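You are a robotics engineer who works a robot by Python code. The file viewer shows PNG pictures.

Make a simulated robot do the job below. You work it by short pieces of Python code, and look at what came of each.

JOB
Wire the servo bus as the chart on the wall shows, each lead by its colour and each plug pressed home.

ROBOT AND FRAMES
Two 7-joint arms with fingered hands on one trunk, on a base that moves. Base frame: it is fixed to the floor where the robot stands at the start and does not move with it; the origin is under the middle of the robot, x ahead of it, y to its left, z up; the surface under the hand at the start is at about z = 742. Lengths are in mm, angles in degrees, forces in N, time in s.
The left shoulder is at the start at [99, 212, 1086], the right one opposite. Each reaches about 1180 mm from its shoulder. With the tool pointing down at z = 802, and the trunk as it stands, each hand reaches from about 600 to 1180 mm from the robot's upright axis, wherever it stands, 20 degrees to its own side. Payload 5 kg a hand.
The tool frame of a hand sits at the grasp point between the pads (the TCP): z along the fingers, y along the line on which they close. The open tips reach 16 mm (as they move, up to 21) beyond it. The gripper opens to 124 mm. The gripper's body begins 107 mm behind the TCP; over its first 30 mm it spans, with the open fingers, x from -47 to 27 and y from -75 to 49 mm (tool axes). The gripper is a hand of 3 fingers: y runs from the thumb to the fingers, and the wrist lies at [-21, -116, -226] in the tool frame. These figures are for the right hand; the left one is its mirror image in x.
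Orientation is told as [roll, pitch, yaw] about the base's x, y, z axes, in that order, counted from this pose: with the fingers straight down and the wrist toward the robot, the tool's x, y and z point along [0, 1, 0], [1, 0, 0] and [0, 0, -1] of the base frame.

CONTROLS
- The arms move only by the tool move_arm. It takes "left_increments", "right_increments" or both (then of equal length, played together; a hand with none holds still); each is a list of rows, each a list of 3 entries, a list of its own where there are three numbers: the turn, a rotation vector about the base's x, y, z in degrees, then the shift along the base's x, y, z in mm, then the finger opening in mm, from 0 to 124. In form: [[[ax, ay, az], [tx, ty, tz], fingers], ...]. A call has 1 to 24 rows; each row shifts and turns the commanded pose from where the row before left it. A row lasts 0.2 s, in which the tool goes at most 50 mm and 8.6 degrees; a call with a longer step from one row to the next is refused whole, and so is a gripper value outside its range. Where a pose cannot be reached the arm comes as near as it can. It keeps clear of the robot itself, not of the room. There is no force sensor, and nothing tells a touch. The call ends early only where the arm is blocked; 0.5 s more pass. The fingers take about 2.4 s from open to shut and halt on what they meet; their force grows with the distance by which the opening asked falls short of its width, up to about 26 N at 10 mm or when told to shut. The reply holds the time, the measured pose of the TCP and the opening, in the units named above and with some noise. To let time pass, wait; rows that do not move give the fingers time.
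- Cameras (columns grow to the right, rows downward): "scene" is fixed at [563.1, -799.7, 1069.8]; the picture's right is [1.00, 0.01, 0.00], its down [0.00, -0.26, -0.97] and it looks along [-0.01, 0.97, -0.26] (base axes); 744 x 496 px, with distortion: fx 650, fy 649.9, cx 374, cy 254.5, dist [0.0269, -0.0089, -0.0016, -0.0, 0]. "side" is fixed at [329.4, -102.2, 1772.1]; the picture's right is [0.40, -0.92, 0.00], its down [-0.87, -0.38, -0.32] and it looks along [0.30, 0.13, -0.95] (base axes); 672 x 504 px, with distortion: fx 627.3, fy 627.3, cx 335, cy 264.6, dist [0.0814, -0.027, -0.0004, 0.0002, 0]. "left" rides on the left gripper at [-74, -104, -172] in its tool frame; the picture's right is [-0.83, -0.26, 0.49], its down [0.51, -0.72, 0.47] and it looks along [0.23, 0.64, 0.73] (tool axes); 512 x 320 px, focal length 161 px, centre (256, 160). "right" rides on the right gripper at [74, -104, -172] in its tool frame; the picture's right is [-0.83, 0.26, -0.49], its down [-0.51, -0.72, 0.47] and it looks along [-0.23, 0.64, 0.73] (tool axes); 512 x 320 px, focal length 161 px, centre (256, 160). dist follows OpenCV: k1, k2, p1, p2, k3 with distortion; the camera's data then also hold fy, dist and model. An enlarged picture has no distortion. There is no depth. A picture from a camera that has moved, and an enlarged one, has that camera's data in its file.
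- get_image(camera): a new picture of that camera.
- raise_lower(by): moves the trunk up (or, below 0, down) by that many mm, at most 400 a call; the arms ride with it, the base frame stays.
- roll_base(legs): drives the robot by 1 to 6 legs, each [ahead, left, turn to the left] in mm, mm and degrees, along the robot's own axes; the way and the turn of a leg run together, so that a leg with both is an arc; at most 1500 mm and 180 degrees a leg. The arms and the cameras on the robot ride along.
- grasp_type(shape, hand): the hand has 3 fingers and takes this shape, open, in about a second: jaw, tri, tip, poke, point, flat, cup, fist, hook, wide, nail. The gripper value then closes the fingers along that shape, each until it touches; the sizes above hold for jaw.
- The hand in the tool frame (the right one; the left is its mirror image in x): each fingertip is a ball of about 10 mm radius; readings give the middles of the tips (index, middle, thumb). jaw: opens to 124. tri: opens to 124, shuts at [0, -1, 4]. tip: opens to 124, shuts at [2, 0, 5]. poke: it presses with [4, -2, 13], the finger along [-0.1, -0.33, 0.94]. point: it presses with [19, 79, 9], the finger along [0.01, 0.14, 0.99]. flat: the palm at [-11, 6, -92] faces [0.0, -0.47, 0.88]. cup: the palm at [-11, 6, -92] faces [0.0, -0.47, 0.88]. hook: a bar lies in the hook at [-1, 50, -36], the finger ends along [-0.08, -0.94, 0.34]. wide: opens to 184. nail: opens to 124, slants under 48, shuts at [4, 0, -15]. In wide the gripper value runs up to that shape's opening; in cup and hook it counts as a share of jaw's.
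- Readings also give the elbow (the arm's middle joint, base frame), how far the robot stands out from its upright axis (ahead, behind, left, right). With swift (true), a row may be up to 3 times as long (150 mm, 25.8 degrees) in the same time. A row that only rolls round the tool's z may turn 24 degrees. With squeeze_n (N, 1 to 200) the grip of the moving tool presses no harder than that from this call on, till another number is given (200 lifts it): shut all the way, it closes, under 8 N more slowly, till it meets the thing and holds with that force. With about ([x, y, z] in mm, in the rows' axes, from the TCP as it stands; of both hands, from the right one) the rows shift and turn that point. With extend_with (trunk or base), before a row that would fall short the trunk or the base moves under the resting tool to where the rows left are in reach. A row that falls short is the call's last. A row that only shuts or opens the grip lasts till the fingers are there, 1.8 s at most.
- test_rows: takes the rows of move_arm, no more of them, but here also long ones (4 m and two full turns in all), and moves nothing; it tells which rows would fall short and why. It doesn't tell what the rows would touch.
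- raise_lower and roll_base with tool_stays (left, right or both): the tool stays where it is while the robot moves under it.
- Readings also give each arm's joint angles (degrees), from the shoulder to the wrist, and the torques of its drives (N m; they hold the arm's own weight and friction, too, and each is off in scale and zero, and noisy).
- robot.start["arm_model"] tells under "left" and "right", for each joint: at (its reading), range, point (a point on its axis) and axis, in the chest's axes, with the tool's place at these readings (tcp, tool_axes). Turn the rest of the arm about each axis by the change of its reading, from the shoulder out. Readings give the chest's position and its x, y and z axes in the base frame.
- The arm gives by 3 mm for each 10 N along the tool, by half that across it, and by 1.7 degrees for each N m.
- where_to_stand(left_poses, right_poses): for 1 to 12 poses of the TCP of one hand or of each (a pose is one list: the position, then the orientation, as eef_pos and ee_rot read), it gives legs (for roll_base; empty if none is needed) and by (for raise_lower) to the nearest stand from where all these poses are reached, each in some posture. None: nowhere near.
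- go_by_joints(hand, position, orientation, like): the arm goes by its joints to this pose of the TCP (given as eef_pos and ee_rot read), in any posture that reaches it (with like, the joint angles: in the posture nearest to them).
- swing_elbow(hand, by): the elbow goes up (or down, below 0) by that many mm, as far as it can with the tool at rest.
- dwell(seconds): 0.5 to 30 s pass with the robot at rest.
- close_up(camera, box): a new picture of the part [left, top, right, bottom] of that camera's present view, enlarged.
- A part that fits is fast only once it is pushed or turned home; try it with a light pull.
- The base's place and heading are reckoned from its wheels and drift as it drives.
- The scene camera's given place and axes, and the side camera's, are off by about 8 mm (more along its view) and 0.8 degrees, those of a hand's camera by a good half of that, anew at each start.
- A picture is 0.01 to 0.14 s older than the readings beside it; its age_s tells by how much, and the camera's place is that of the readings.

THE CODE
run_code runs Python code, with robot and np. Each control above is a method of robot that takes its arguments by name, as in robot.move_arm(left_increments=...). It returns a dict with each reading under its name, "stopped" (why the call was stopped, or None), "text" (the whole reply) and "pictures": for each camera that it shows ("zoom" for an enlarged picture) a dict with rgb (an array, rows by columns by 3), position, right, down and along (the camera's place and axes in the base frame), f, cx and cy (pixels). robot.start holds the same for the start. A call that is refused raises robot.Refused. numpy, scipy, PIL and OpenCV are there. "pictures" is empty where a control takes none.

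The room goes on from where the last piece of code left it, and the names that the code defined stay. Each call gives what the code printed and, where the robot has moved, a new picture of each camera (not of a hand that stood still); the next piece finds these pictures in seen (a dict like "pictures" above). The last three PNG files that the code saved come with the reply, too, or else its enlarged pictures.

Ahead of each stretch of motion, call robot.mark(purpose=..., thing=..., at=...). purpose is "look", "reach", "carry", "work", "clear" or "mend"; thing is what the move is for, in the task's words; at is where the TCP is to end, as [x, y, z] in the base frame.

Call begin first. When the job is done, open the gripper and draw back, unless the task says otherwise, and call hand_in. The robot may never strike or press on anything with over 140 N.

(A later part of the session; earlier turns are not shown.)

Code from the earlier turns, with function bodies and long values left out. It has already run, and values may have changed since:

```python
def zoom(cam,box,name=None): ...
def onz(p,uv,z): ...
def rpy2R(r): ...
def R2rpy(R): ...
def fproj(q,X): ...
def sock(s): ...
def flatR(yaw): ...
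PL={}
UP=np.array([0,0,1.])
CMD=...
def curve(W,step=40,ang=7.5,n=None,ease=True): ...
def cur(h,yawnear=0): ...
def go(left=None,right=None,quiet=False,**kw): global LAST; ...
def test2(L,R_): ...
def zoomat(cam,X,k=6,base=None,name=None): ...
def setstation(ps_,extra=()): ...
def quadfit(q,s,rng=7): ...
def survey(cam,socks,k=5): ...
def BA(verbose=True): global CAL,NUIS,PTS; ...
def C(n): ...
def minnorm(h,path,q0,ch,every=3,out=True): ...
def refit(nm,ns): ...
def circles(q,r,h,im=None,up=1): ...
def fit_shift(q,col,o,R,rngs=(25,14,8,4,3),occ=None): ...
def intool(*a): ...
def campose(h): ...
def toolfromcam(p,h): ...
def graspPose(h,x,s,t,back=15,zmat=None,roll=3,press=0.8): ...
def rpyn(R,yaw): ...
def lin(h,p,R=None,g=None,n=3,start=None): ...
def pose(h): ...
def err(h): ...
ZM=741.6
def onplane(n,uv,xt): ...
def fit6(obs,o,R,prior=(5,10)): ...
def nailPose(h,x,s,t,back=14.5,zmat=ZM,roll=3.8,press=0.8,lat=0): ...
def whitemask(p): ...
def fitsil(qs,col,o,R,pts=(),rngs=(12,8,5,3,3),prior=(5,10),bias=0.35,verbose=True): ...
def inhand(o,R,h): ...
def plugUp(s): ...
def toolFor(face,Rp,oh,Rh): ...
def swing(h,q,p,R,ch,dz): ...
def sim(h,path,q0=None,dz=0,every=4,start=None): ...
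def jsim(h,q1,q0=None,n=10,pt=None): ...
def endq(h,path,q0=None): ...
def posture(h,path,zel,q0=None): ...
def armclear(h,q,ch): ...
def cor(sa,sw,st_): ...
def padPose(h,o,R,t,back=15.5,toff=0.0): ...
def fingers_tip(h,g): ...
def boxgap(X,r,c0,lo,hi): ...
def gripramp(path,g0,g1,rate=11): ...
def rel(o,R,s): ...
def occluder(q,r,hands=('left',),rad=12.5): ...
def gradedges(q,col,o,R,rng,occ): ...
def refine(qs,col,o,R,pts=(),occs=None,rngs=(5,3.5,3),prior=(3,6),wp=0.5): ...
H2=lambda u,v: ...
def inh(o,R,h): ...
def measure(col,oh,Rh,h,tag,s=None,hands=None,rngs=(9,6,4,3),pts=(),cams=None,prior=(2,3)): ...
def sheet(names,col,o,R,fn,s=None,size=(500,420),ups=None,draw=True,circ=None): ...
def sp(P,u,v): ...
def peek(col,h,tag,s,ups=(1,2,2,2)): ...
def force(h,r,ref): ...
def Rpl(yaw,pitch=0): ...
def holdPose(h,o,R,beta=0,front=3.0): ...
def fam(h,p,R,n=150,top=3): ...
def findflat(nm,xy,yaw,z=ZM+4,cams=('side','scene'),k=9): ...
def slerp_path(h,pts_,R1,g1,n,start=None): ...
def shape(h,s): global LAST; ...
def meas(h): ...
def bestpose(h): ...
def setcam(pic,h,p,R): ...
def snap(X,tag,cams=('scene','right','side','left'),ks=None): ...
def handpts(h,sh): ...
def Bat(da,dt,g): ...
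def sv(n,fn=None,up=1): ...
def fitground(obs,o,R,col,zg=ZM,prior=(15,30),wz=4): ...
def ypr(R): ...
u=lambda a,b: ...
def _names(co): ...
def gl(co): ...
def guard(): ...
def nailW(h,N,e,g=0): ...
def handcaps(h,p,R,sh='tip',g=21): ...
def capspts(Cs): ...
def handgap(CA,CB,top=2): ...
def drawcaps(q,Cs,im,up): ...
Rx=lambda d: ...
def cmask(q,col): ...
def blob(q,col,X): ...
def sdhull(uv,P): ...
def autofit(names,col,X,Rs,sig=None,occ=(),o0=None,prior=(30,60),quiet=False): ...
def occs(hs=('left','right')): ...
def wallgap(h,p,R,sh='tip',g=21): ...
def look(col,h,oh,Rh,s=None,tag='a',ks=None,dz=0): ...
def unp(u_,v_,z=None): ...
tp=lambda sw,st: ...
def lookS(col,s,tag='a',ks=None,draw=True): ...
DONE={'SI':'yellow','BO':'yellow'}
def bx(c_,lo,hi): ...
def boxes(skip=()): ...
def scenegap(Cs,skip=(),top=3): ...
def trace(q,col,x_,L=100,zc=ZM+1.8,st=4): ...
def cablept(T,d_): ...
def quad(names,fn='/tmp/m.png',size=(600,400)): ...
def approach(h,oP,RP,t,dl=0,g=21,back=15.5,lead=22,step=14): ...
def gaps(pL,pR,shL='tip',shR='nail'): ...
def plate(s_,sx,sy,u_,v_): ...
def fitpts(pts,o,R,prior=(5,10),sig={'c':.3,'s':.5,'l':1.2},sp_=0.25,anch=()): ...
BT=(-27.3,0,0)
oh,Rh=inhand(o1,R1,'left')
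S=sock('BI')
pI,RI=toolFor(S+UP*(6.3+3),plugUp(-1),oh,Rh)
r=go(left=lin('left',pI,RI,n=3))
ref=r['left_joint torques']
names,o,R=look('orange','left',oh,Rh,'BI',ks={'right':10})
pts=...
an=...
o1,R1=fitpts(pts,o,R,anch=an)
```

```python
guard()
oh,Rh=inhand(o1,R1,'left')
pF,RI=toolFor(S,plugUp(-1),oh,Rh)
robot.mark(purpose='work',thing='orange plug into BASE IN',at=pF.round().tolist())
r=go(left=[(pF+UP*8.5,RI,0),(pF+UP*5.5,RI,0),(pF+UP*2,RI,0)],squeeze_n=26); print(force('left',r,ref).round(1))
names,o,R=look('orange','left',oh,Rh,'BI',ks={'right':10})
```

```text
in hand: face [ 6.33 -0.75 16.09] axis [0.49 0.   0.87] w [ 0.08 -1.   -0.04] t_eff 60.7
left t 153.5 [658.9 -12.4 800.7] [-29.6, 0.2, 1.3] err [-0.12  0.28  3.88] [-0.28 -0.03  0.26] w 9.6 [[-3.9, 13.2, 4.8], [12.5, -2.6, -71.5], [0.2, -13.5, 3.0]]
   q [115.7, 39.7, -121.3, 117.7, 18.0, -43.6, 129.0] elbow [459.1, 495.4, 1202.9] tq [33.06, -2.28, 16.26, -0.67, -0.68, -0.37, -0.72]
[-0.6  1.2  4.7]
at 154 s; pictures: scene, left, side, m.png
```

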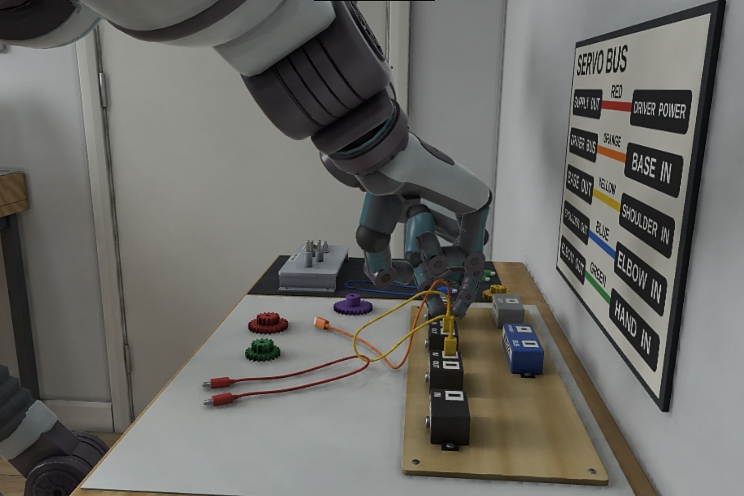

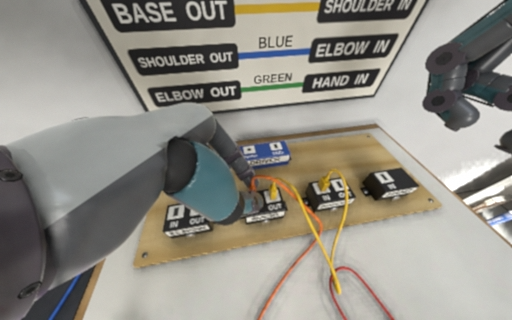

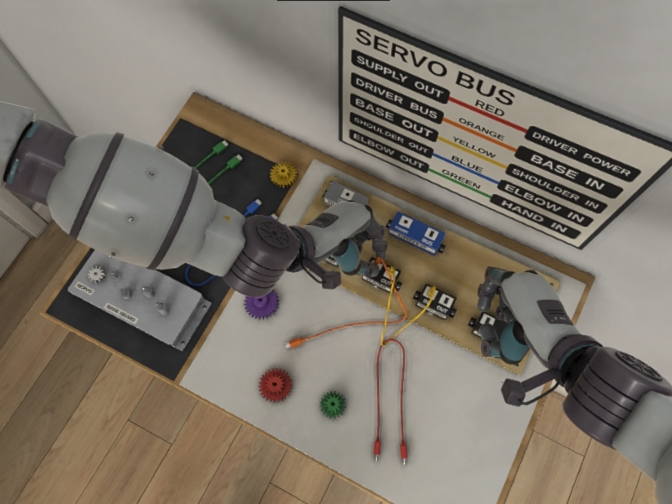

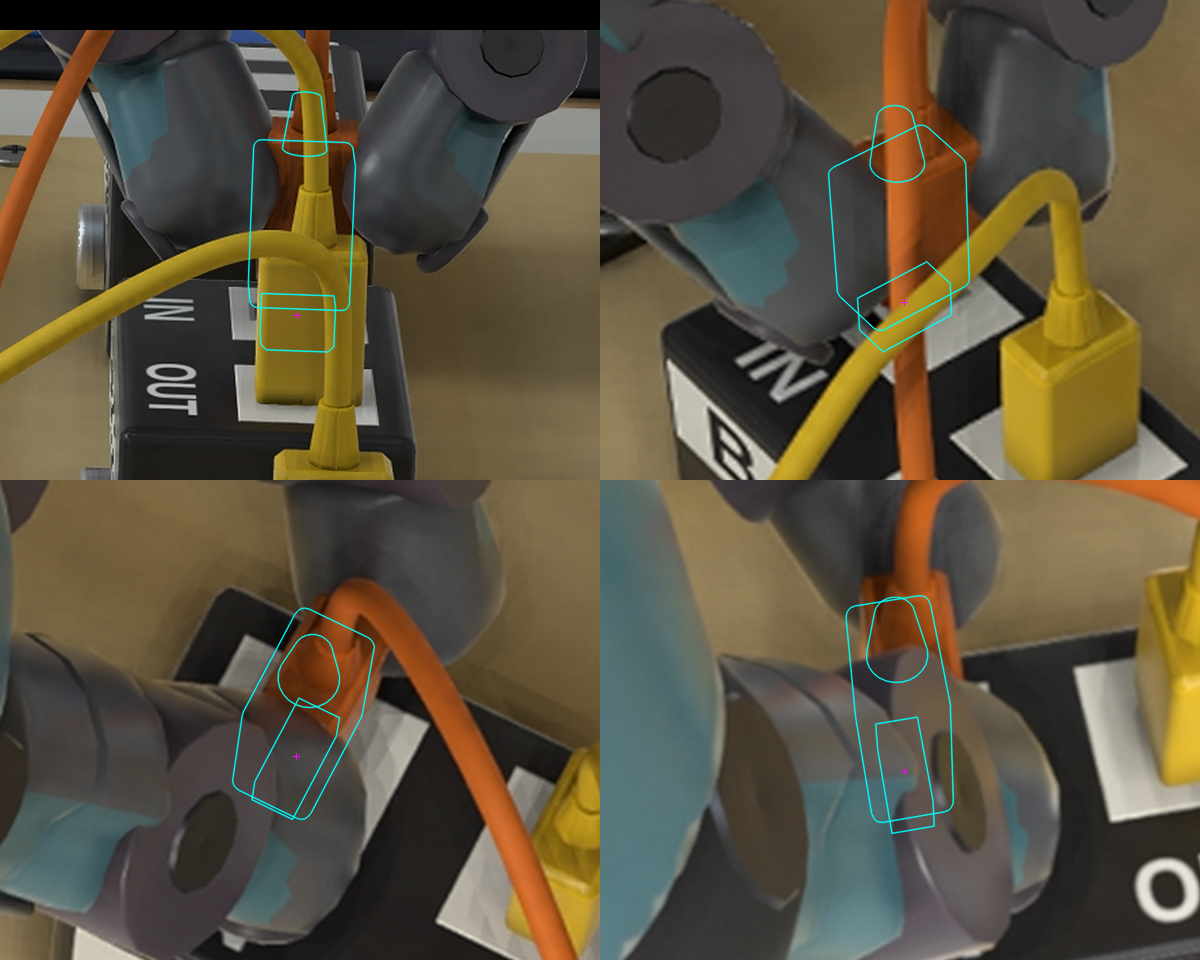

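```python
sheet(names,'orange',o+UP*-2,R,'/tmp/m.png','BI',size=(700,600),ups=(2,3,3,3),draw=False)
```

```text
at 154 s; pictures: m.png
```

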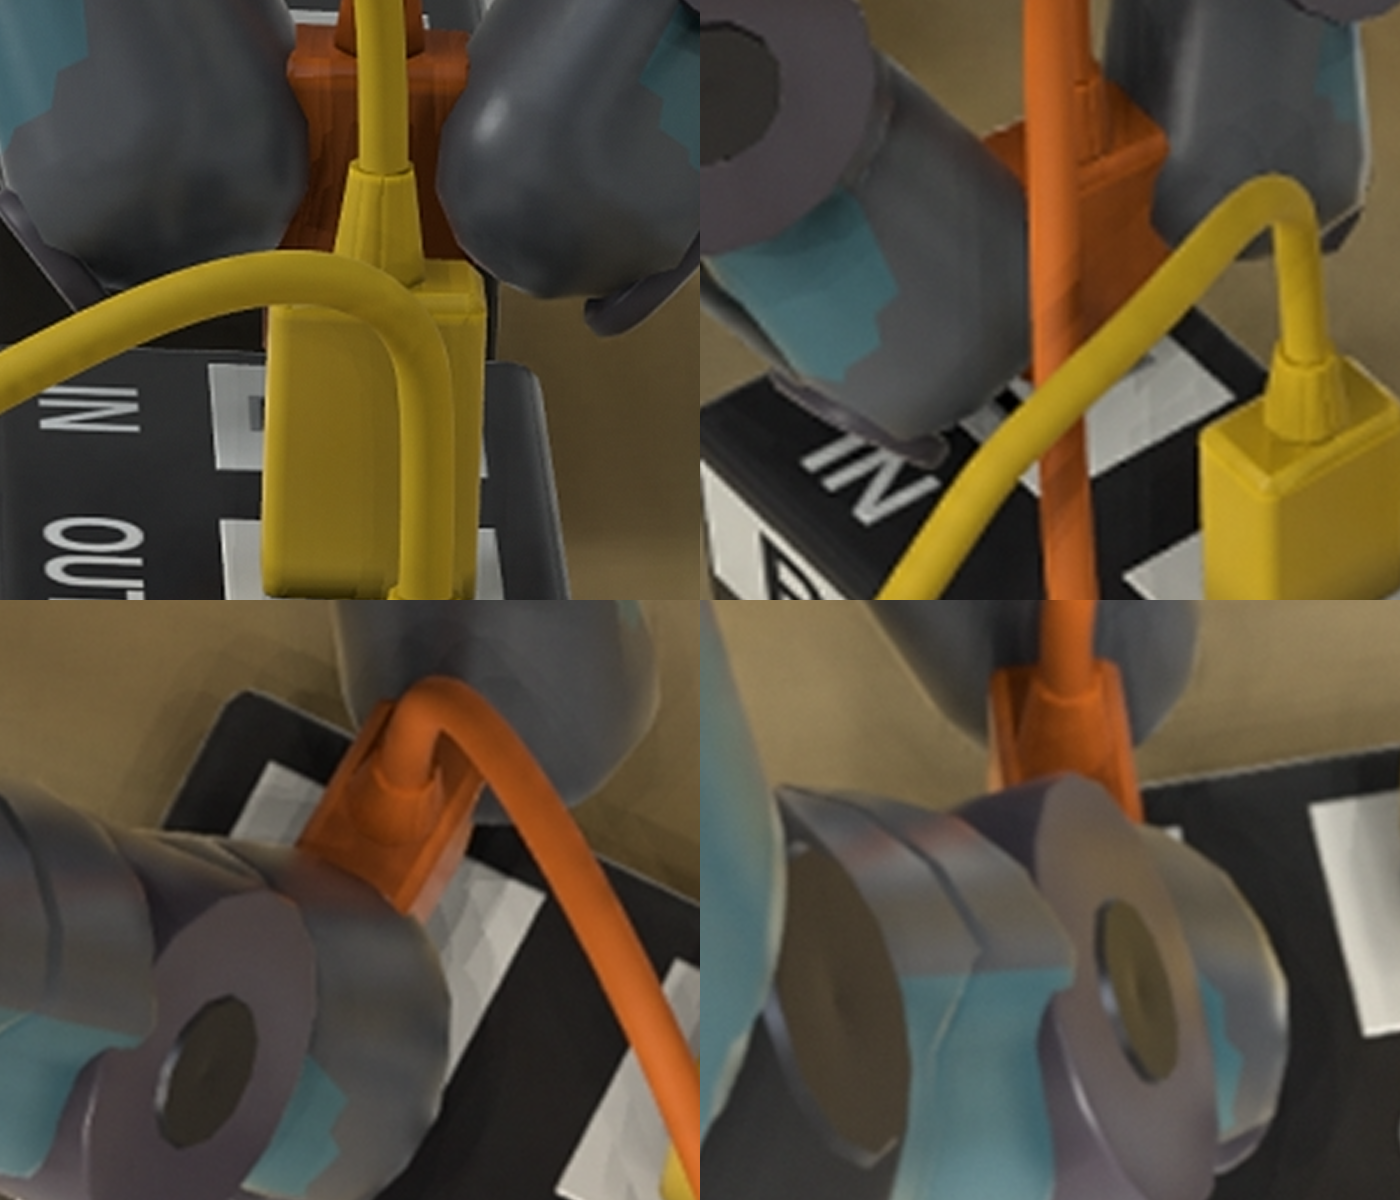

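```python
guard()
pts=[sp(cor(-1,-1,-1),467,68),sp(cor(-1,1,-1),290,65),sp(cor(-1,-1,1),466,35),sp(cor(1,1,1),266,325),sp(cor(-1,-1,-1),1167,145),sp(cor(-1,1,1),985,140),sp(cor(1,1,-1),1043,385),
sp(cor(-1,-1,1),384,704),sp(cor(-1,1,-1),398,908),sp(BT,405,778),sp(cor(-1,-1,1),995,676),sp(cor(-1,-1,-1),1114,665),sp(BT,1066,685)]
an=[plate('BI',-1,1,958,420),plate('BI',1,-1,1233,397),plate('BI',1,1,272,762),plate('BI',1,-1,545,895),plate('BI',-1,1,209,365),plate('BI',-1,-1,217,468),plate('BO',1,1,1311,806),plate('BO',-1,1,1366,1036),plate('BO',-1,1,1124,576)]
pts.pop(1)
o2,R2=fitpts(pts,o,R,anch=an,prior=(5,4)); rel(o2,R2,'BI'); _=inhand(o2,R2,'left')
```

```text
res mm [-0.   0.3 -0.  -0.1  0.2 -0.5  0.5 -0.4 -1.2  0.6 -0.2  0.4  0.2 -0.2  0.1  0.8 -0.2 -0.3  0.  -0.  -0.1 -0.2 -0.   0.2 -5.  -5.   0.3 -0.   0.   0.1 -0.2
 -0.  -0.   0.  -0.  -0.   0.1  0.2  0.  -0.1  0.4  0. ] shifts [-0.1  0.1  0.8  0.   0.1 -0.   0.3  0.3] sd [0.3 0.4 0.2 1.1 0.7 1. ]
tip-socket [ 0.91 -0.86 -0.91] axis [ 0.01  0.02 -1.  ] tilt deg [0.61 1.06] yaw -2.0
in hand: face [ 3.76 -0.01 13.64] axis [0.5  0.02 0.86] w [ 0.11 -0.99 -0.05] t_eff 59.7
at 154 s; pictures: none, as the robot has not moved
```

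```python
guard()
pF2=pF+np.array([-0.7,1.1,0])
r=go(left=[(pF2+UP*2.5,RI,0),(pF2+UP*0.5,RI,0),(pF2-UP*2.5,RI,0),(pF2-UP*2.5,RI,0)]); print(force('left',r,ref).round(1))
names=lookS('orange','BI',ks={'right':10})
```

```text
left t 154.6 [658.  -11.1 798.2] [-29.9, 0.1, 1.3] err [-0.32  0.48  5.88] [-0.58 -0.13  0.27] w 9.7 [[-3.9, 13.2, 4.8], [12.5, -2.6, -71.5], [-1.4, -14.6, 2.7]]
   q [115.2, 40.0, -121.1, 117.7, 17.4, -43.5, 129.0] elbow [457.2, 497.4, 1196.5] tq [29.16, -1.47, 11.89, -1.97, 0.06, -1.14, -1.08]
[-0.8 -0.2 11.7]
at 155 s; pictures: scene, side, m.png
```

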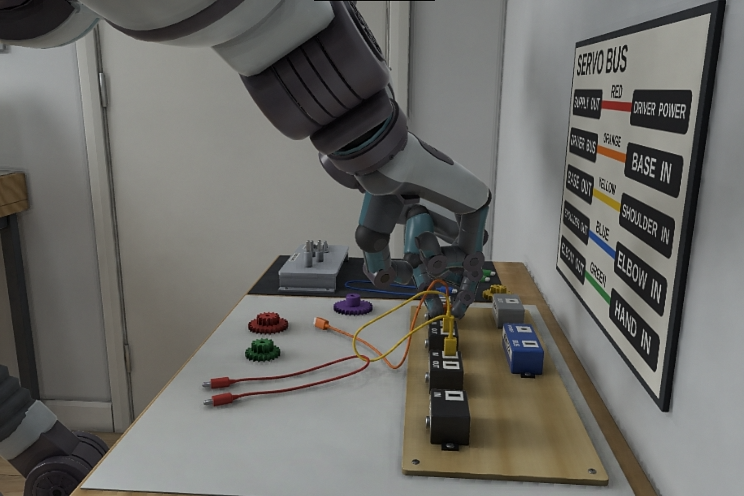

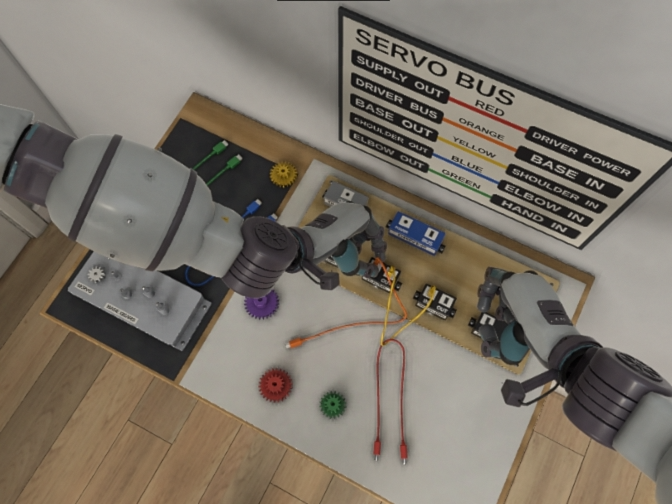

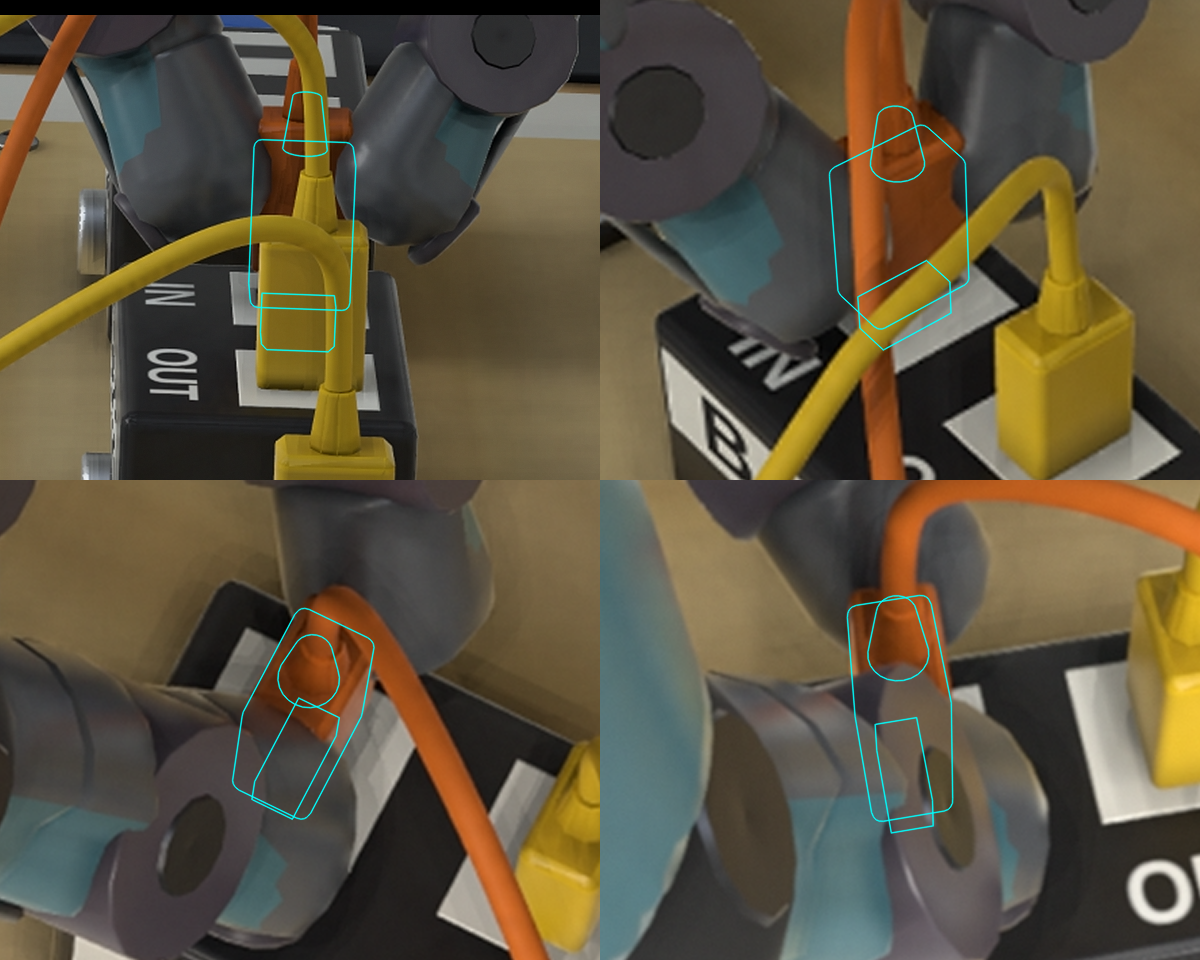

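```python
guard()
pF2=pF+np.array([-0.8,0.8,0])
r=go(left=[(pF2-UP*5,RI,0),(pF2-UP*7,RI,0),(pF2-UP*7,RI,0)]); print(force('left',r,ref).round(1))
names=lookS('orange','BI',ks={'right':10})
```

```text
left t 155.5 [659.2  -9.8 794.2] [-29.7, 0.1, 1.3] err [0.98 2.08 6.38] [-0.38 -0.13  0.26] w 8.5 [[-3.7, 12.8, 5.2], [12.5, -2.6, -71.5], [-1.4, -14.6, 2.7]]
   q [116.0, 39.6, -122.0, 117.6, 17.3, -43.2, 129.8] elbow [459.0, 495.1, 1199.7] tq [29.98, -2.49, 12.24, -1.88, -0.12, -1.05, -1.07]
[-1.6  1.3 11.6]
at 156 s; pictures: scene, left, side, m.png
```

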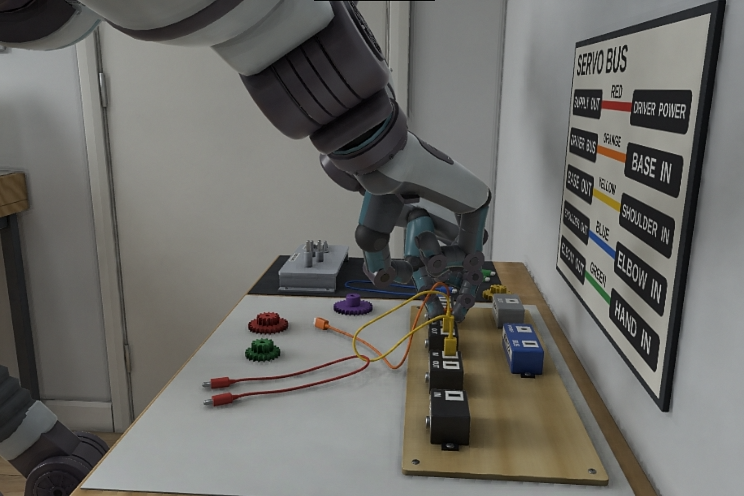

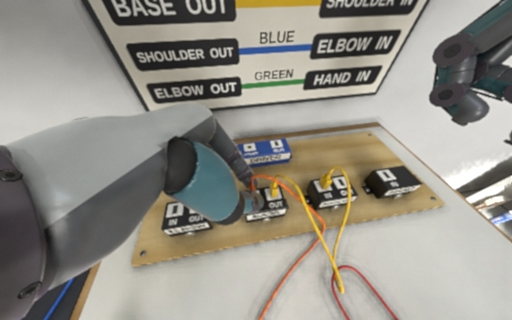

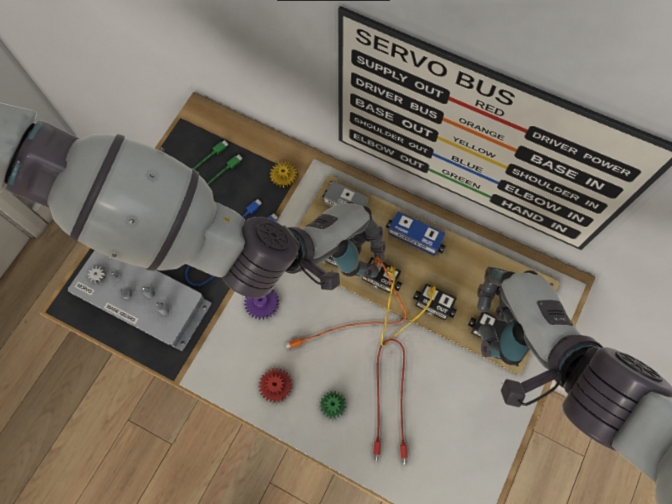

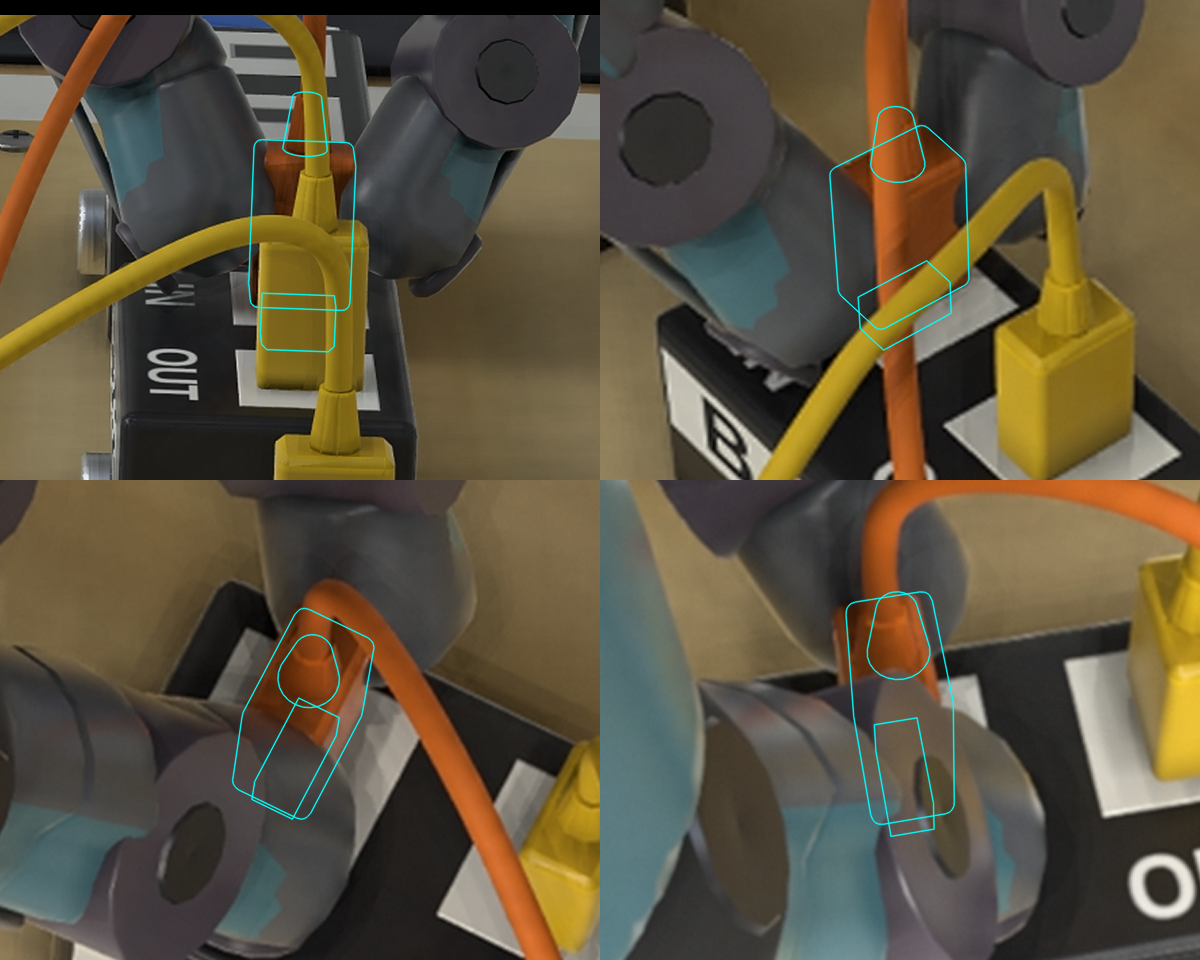

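```python
guard()
r=go(left=[(pF2-UP*2,RI,0),(pF2+UP*3,RI,0),(pF2+UP*3,RI,0)]); print(force('left',r,ref).round(1))
names=lookS('orange','BI',ks={'right':10})
zoom('side',[270,270,430,390],'s_b'); sv('s_b',up=2)
X_=onz(C('s_b'),((286-270)*4.2,(346-270)*4.2),745); print(X_); findflat('O2',X_[:2],130)
```

```text
left t 156.2 [657.4 -11.6 794.5] [-29.5, 0.2, 1.4] err [-0.82  0.28 -3.32] [-0.18 -0.02  0.36] w 7.9 [[-3.7, 12.8, 5.2], [12.5, -2.6, -71.5], [1.1, -13.1, 2.9]]
   q [116.2, 39.7, -121.8, 118.0, 17.8, -43.6, 129.4] elbow [459.8, 494.5, 1199.5] tq [38.96, -1.85, 20.83, 0.65, -1.35, -0.37, -0.49]
[ 0.6 -0.5 -5.8]
[482.77  70.01 745.  ]
O2 [486.77  65.43 746.78 132.64] -0.03 0.75 71
at 156 s; pictures: scene, side, m.png, s_b.png, f_O2.png
```

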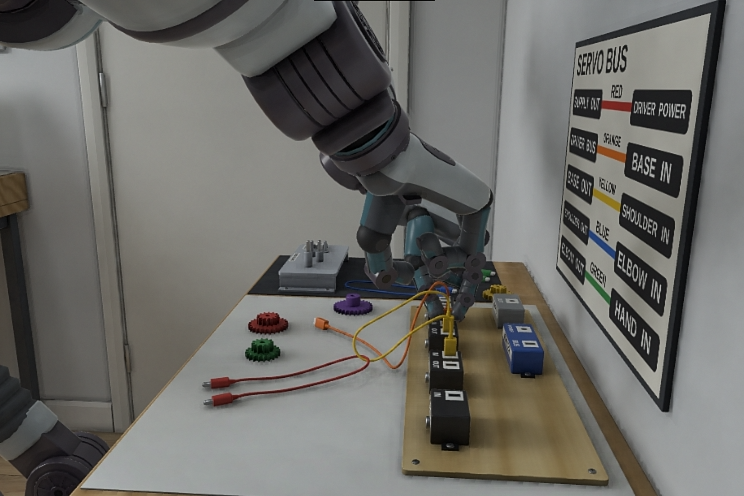

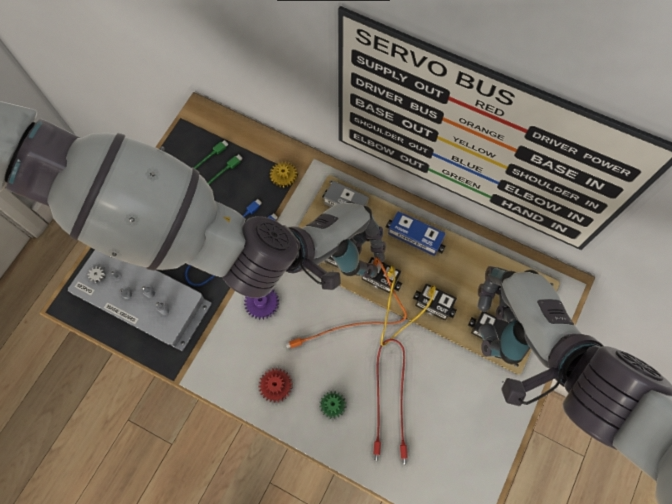

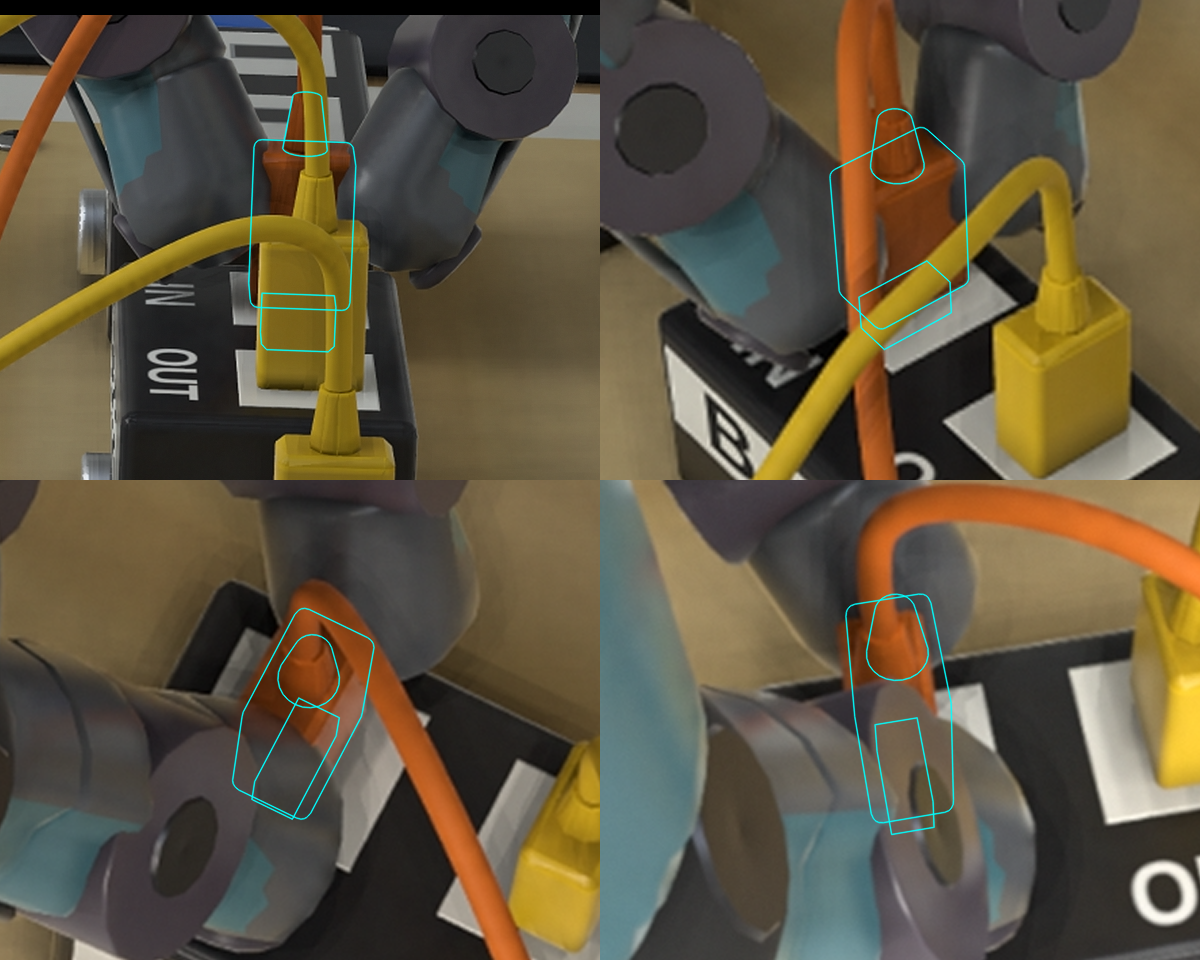

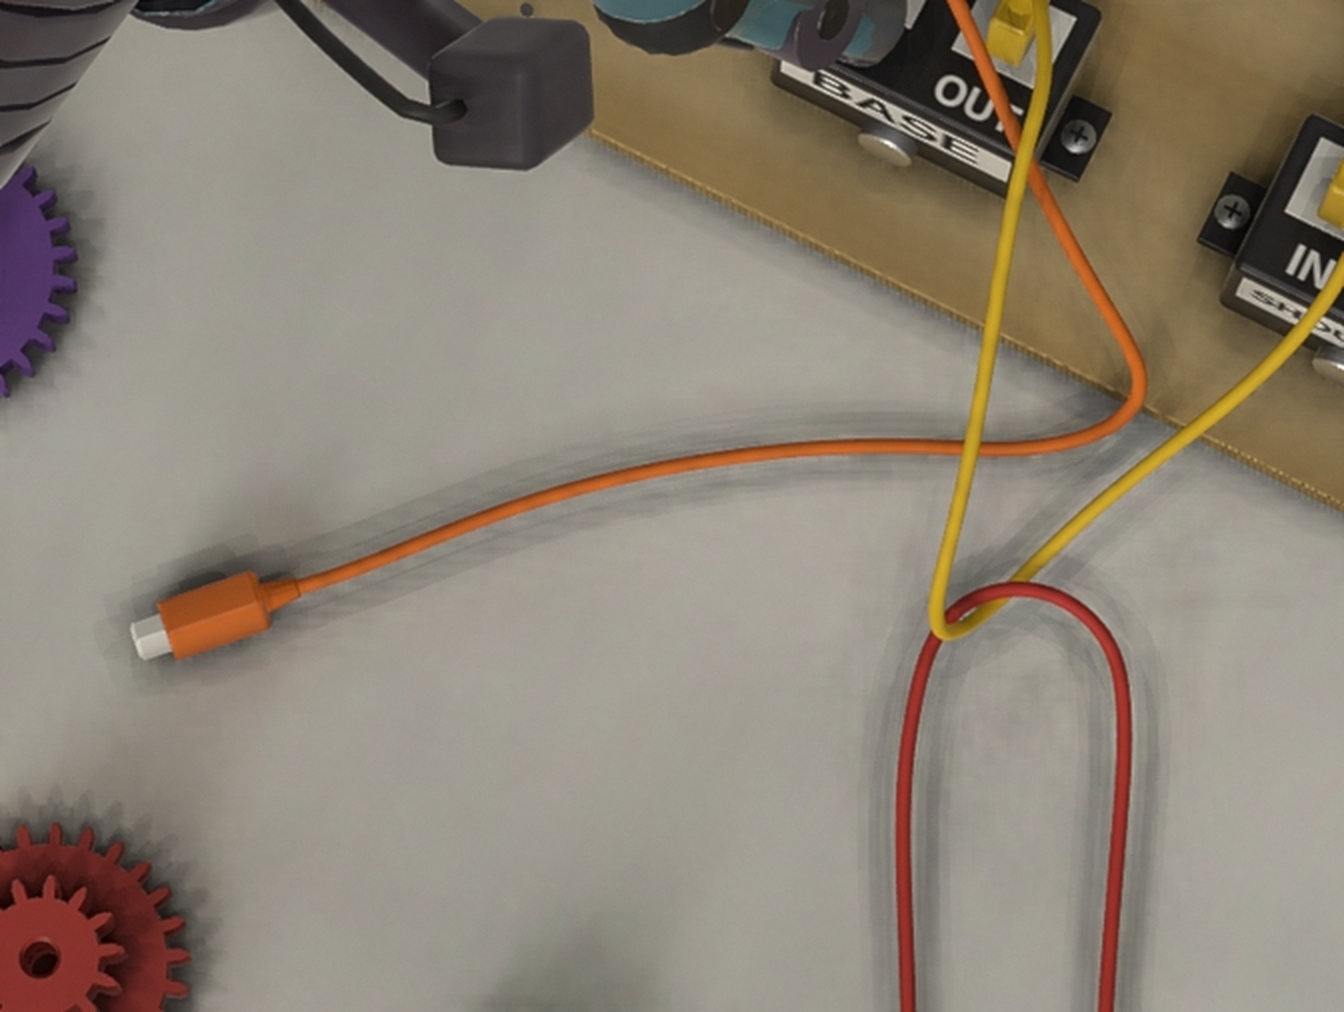

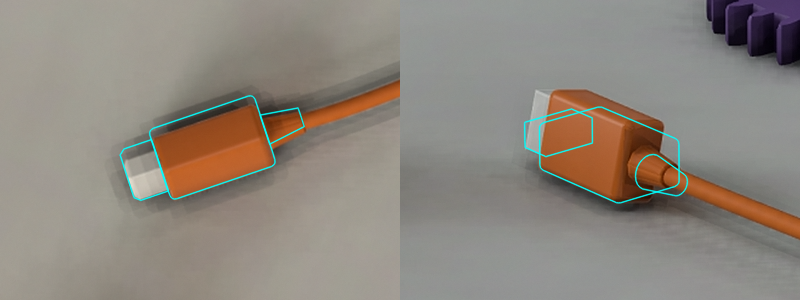

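```python
guard()
DONE['BI']='orange'
x_=PL['O2'][1]; X0=x_[:3]-flatR(x_[3])[:,0]*10
names=snap(X0,'a',cams=('scene','side','right'),ks={'scene':12,'side':10,'right':10})
oP,RP=autofit(names,'orange',X0,[Rpl(132,0)@Rx(75),Rpl(132,0)@Rx(-75)]); sheet(names,'orange',oP,RP,'/tmp/m.png',size=(600,400),ups=(2,2,3))
T2_=trace(C('s_b'),'orange',np.r_[oP,ypr(RP)[0]],L=130); print(T2_[::3].round(1))
zoom('scene',[300,300,420,380],'c_b'); sv('c_b',up=1.5); cb=C('c_b')
print([cmask(cb,'orange')[int(v_),int(u_)] for u_,v_ in fproj(cb,np.c_[T2_[:,1:3],np.full(len(T2_),ZM+1.8)])])
```

```text
fit [485.57  64.31 748.84] [132.8  -0.4 -76.5] cost [np.float64(6.6), np.float64(6.7)] n [('c_a', 82), ('s_a', 72), ('r_a', 81)] shifts [-0.   0.1  0.  -0.4 -0.8 -0.1] sd [0.4 0.7 0.6 1.  0.9 0.7]
[[ 30.  505.9  42.3 132.8]
 [ 42.  515.2  34.4 139.4]
 [ 54.  523.7  26.  135.5]
 [ 66.  532.2  17.5 134.8]
 [ 78.  540.4   8.7 133.1]
 [ 90.  548.   -0.6 129.5]
 [102.  555.1 -10.2 126.3]
 [114.  561.7 -20.3 123.4]
 [126.  567.9 -30.5 121.1]]
[np.uint8(0), np.uint8(0), np.uint8(0), np.uint8(0), np.uint8(0), np.uint8(0), np.uint8(0), np.uint8(0), np.uint8(0), np.uint8(0), np.uint8(0), np.uint8(0), np.uint8(0), np.uint8(0), np.uint8(0), np.uint8(0), np.uint8(0), np.uint8(0), np.uint8(0), np.uint8(0), np.uint8(0), np.uint8(0), np.uint8(0), np.uint8(0), np.uint8(0), np.uint8(0)]
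at 156 s; pictures: m.png, c_b.png
```

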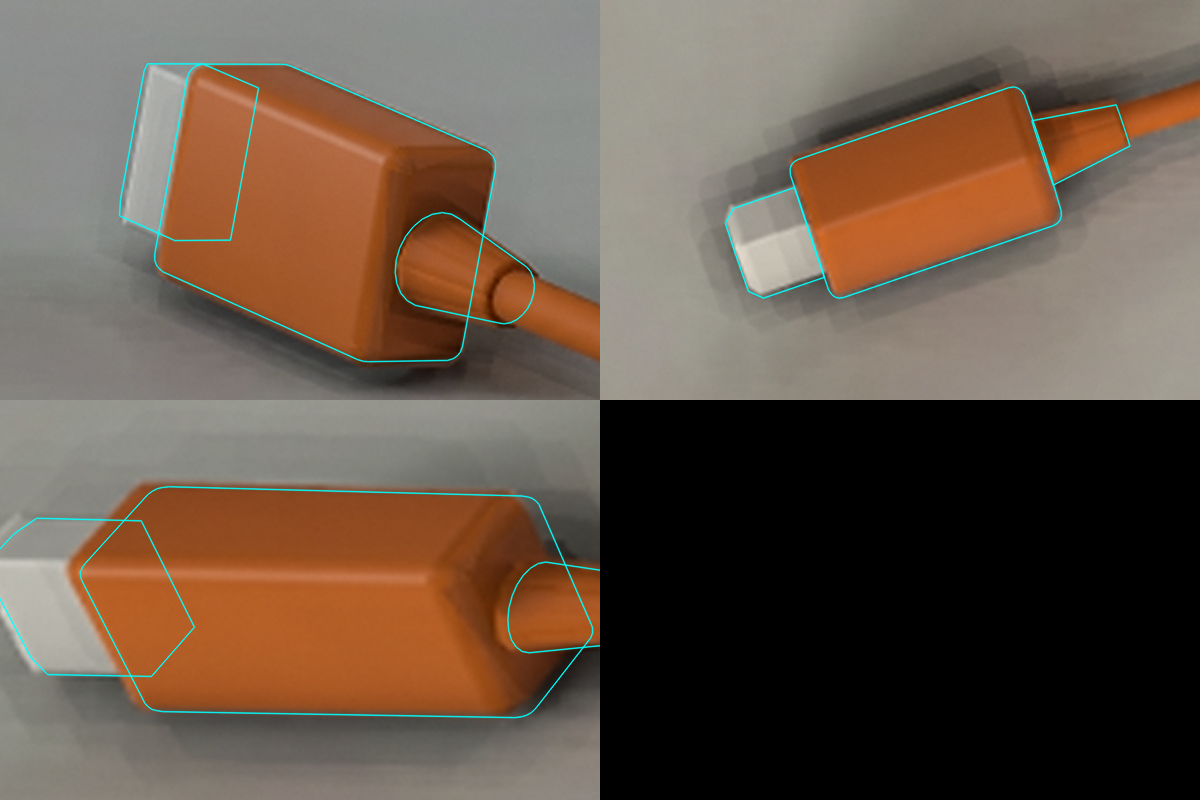

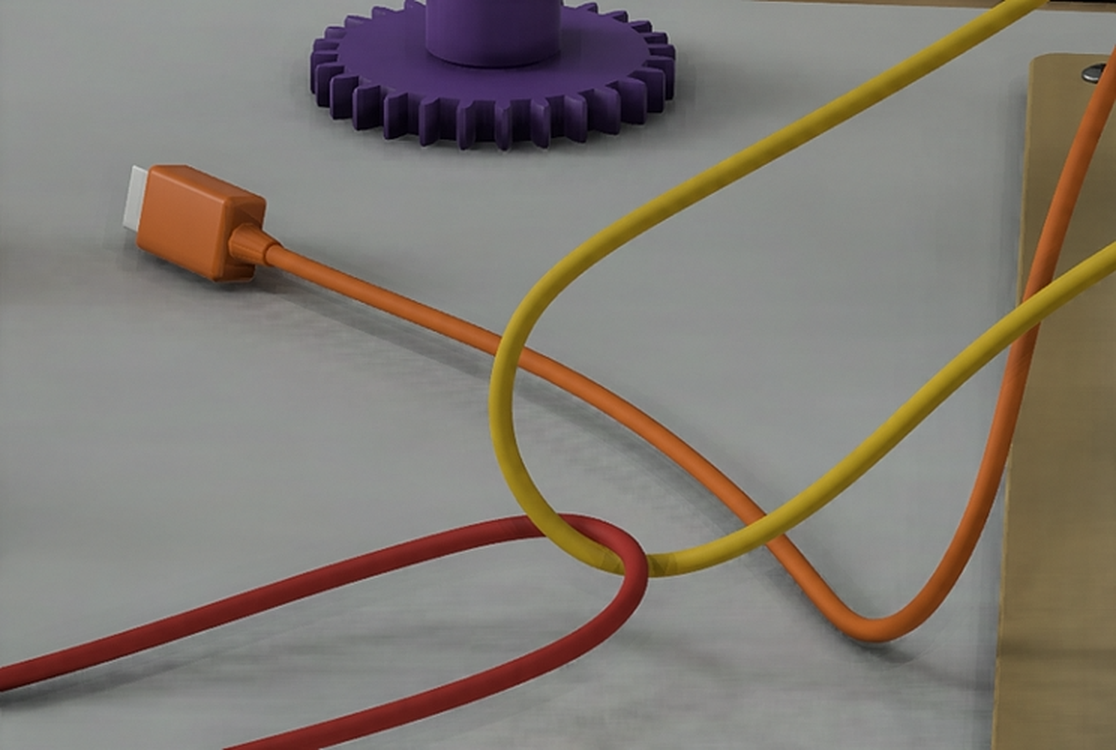

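```python
guard()
xs=cablept(T2_,99); xs[:2]+=[-0.8,-0.3]; print(xs); xs[3]+=6
pS,RSc=nailPose('right',xs,-1,0,back=0,press=1.0); eS=R2rpy(RSc); print(pS,eS,scenegap(handcaps('right',pS,RSc,'nail',18)))
c0=cur('left',0); c0[6]=22
pL=[(CMD['left'][0],CMD['left'][1],22)]+curve([c0,[*(c0[:3]+[0,26,52]),*c0[3:6],22],[600,135,870,-12,0,-8,22]],step=34)
cr=cur('right',20)
pR=[tuple(CMD['right'])]*3+curve([cr,[572,-60,880,6,-4,36,20],[*(pS+[1,0,80]),*eS,20],[*(pS+UP*14),*eS,20]],step=32)+[(pS+UP*4,RSc,20),(pS,RSc,20)]
print(len(pL),len(pR),test2(pL,pR).split('\n')[:2]); print(gaps(pL,pR)); print([scenegap(handcaps('right',p_,R_,'nail',20),top=1)[0][0] for p_,R_,g_ in pR])
q1=sim('right',pR,every=5)
def lift_path(h,c0,N0,N1,e1,mid=None,step=16):
    N0=np.array(N0,float); N1=np.array(N1,float); e0=c0[3:6]; e1=np.array(e1,float)
    W=[c0+[0,0,14,0,0,0,0],nailW(h,N0+(N1-N0)*[.06,.06,.38],e0+(e1-e0)*.05),nailW(h,N0+(N1-N0)*[.55,.55,.83],e0+(e1-e0)*.48),nailW(h,N1,e1)]
    R_=rpy2R(e0); return [(c0[:3]+UP*7,R_,0),(c0[:3]+UP*14,R_,0)]+curve(W,step=step,ang=6.5)
pR3=lift_path('right',np.r_[pS,eS,0],xs[:3],[566,15,ZM+88],[46,-2,-10]); sim('right',pR3,q0=q1,every=5)
print([handgap(handcaps('right',p_,R_,'nail',0),handcaps('left',*pL[-1][:2]),1)[0][0] for p_,R_,g_ in pR3]); print([scenegap(handcaps('right',p_,R_,'nail',0),top=1)[0][0] for p_,R_,g_ in pR3])
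```

```text
[552.59  -8.08 743.6  125.82]
[556.63  -9.96 736.67] [-0.   -3.8  41.82] [(17, 'board', 'mid1'), (19, 'B', 'mid1'), (25, 'Bk', 'mid1')]
8 16 ['every row is in reach', 'left fingertips at the last pose, as now bent (base frame): [[612.0, 130.0, 866.0], [601.0, 163.0, 937.0], [587.0, 138.0, 867.0]]']
[171, 171, 174, 181, 179, 171, 163, 141, 114, 92, 80, 84, 92, 96, 98, 100]
[102, 102, 102, 94, 86, 86, 93, 92, 89, 80, 64, 49, 27, 21, 19, 17]
0 [ 610. -195.  885.] [ 148.   62. -147.  126.   45.  -18.   75.] elb [ 300. -626. 1324.] wr [ 523. -327. 1084.] (241, 231)
5 [ 590. -122.  884.] [ 141.   55. -138.  130.   38.  -27.   79.] elb [ 355. -591. 1320.] wr [ 509. -245. 1091.] (246, 250)
10 [558. -10. 822.] [ 128.   38. -131.  130.   23.  -43.   85.] elb [ 465. -488. 1276.] wr [ 475. -113. 1039.] (211, 247)
15 [557. -10. 737.] [ 117.   37. -130.  124.   14.  -43.   87.] elb [ 472. -479. 1203.] wr [ 474. -113.  954.] (141, 245)
worst (table, wall, joint) [141. 231.   0.]
0 [557. -10. 744.] [ 118.   37. -130.  125.   14.  -43.   87.] elb [ 472. -480. 1209.] wr [ 474. -113.  961.] (147, 245)
5 [560.  -3. 795.] [ 120.   42. -125.  128.   21.  -43.   95.] elb [ 451. -509. 1220.] wr [ 479. -122. 1005.] (180, 251)
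10 [565.   8. 818.] [ 106.   49. -112.  130.   12.  -46.  119.] elb [ 401. -554. 1145.] wr [ 456. -141.  993.] (180, 286)
14 [568.  15. 824.] [  92.   51. -103.  132.   -4.  -53.  139.] elb [ 364. -563. 1077.] wr [ 418. -139.  961.] (148, 324)
worst (table, wall, joint) [147. 245.  12.]
[97, 96, 94, 92, 92, 93, 94, 97, 100, 104, 106, 107, 107, 108, 109]
[19, 21, 24, 32, 39, 38, 38, 38, 38, 39, 40, 41, 42, 42, 43]
at 156 s; pictures: scene, side
```

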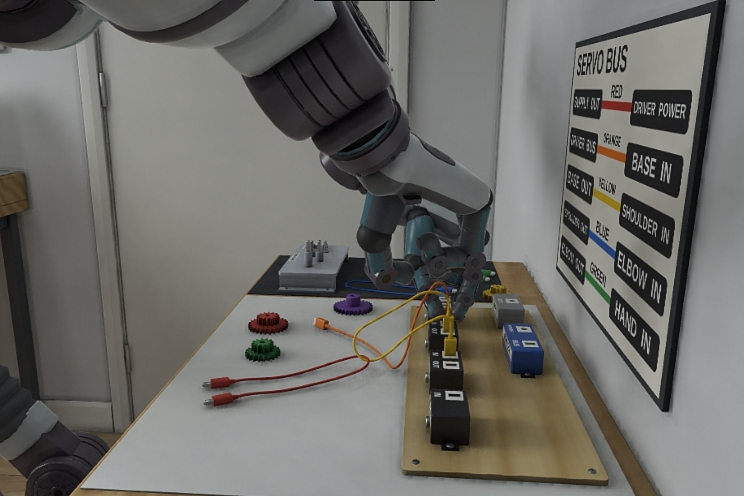

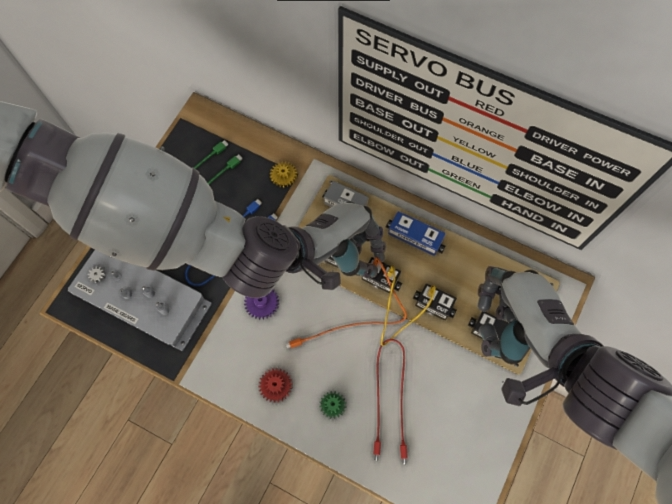

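```python
guard()
robot.mark(purpose='reach',thing='orange lead, behind its second plug',at=pS.round().tolist())
r=go(left=pL,right=pR)
r=go(right=[(pS,RSc,0)],squeeze_n=5)
names=snap(xs[:3]+UP*6,'a',cams=('left','right'),ks={'scene':8,'left':5,'right':5})
zoomat('scene',sock('BI')+UP*10,9,name='c_b'); zoomat('left',sock('BI')+UP*10,8,name='l_b'); quad(names+['c_b','l_b'])
```

```text
left t 160.6 [599.5 134.1 870. ] [-12.2, -0.3, -7.9] err [-0.5 -0.9  0. ] [-0.24 -0.27  0.1 ] w 20.0 [[-1.6, 21.1, 5.5], [12.6, -5.0, -57.0], [0.6, -22.0, 4.0]]
   q [127.9, 58.0, -123.1, 131.6, 36.6, -49.1, 92.7] elbow [351.9, 600.7, 1260.7] tq [27.91, -6.02, 16.82, -1.03, -0.87, 0.04, -0.57]
right t 160.6 [556.   -9.7 737.4] [0.2, -4.0, 41.7] err [-0.63  0.26  0.73] [ 0.28 -0.02 -0.11] w 19.2 [[4.6, 20.0, -14.3], [-12.7, -3.6, -56.7], [1.8, -19.5, -17.3]]
   q [111.7, 40.8, -123.0, 124.3, 16.9, -43.9, 78.4] elbow [451.8, -498.8, 1168.0] tq [29.16, 0.46, 11.88, 6.85, -0.64, 0.14, 0.15]
right t 161.3 [555.7  -9.5 737.6] [0.2, -4.0, 41.7] err [-0.93  0.46  0.93] [ 0.28 -0.02 -0.11] w 8.3 [[6.6, 11.3, -13.8], [-12.7, -3.6, -56.7], [2.0, -14.8, -17.3]]
   q [111.7, 40.8, -122.9, 124.3, 16.9, -43.9, 78.4] elbow [451.8, -498.8, 1168.0] tq [28.68, 1.66, 12.42, 6.19, -0.75, 0.03, 0.1]
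at 161 s; pictures: scene, right, left, side, m.png
```

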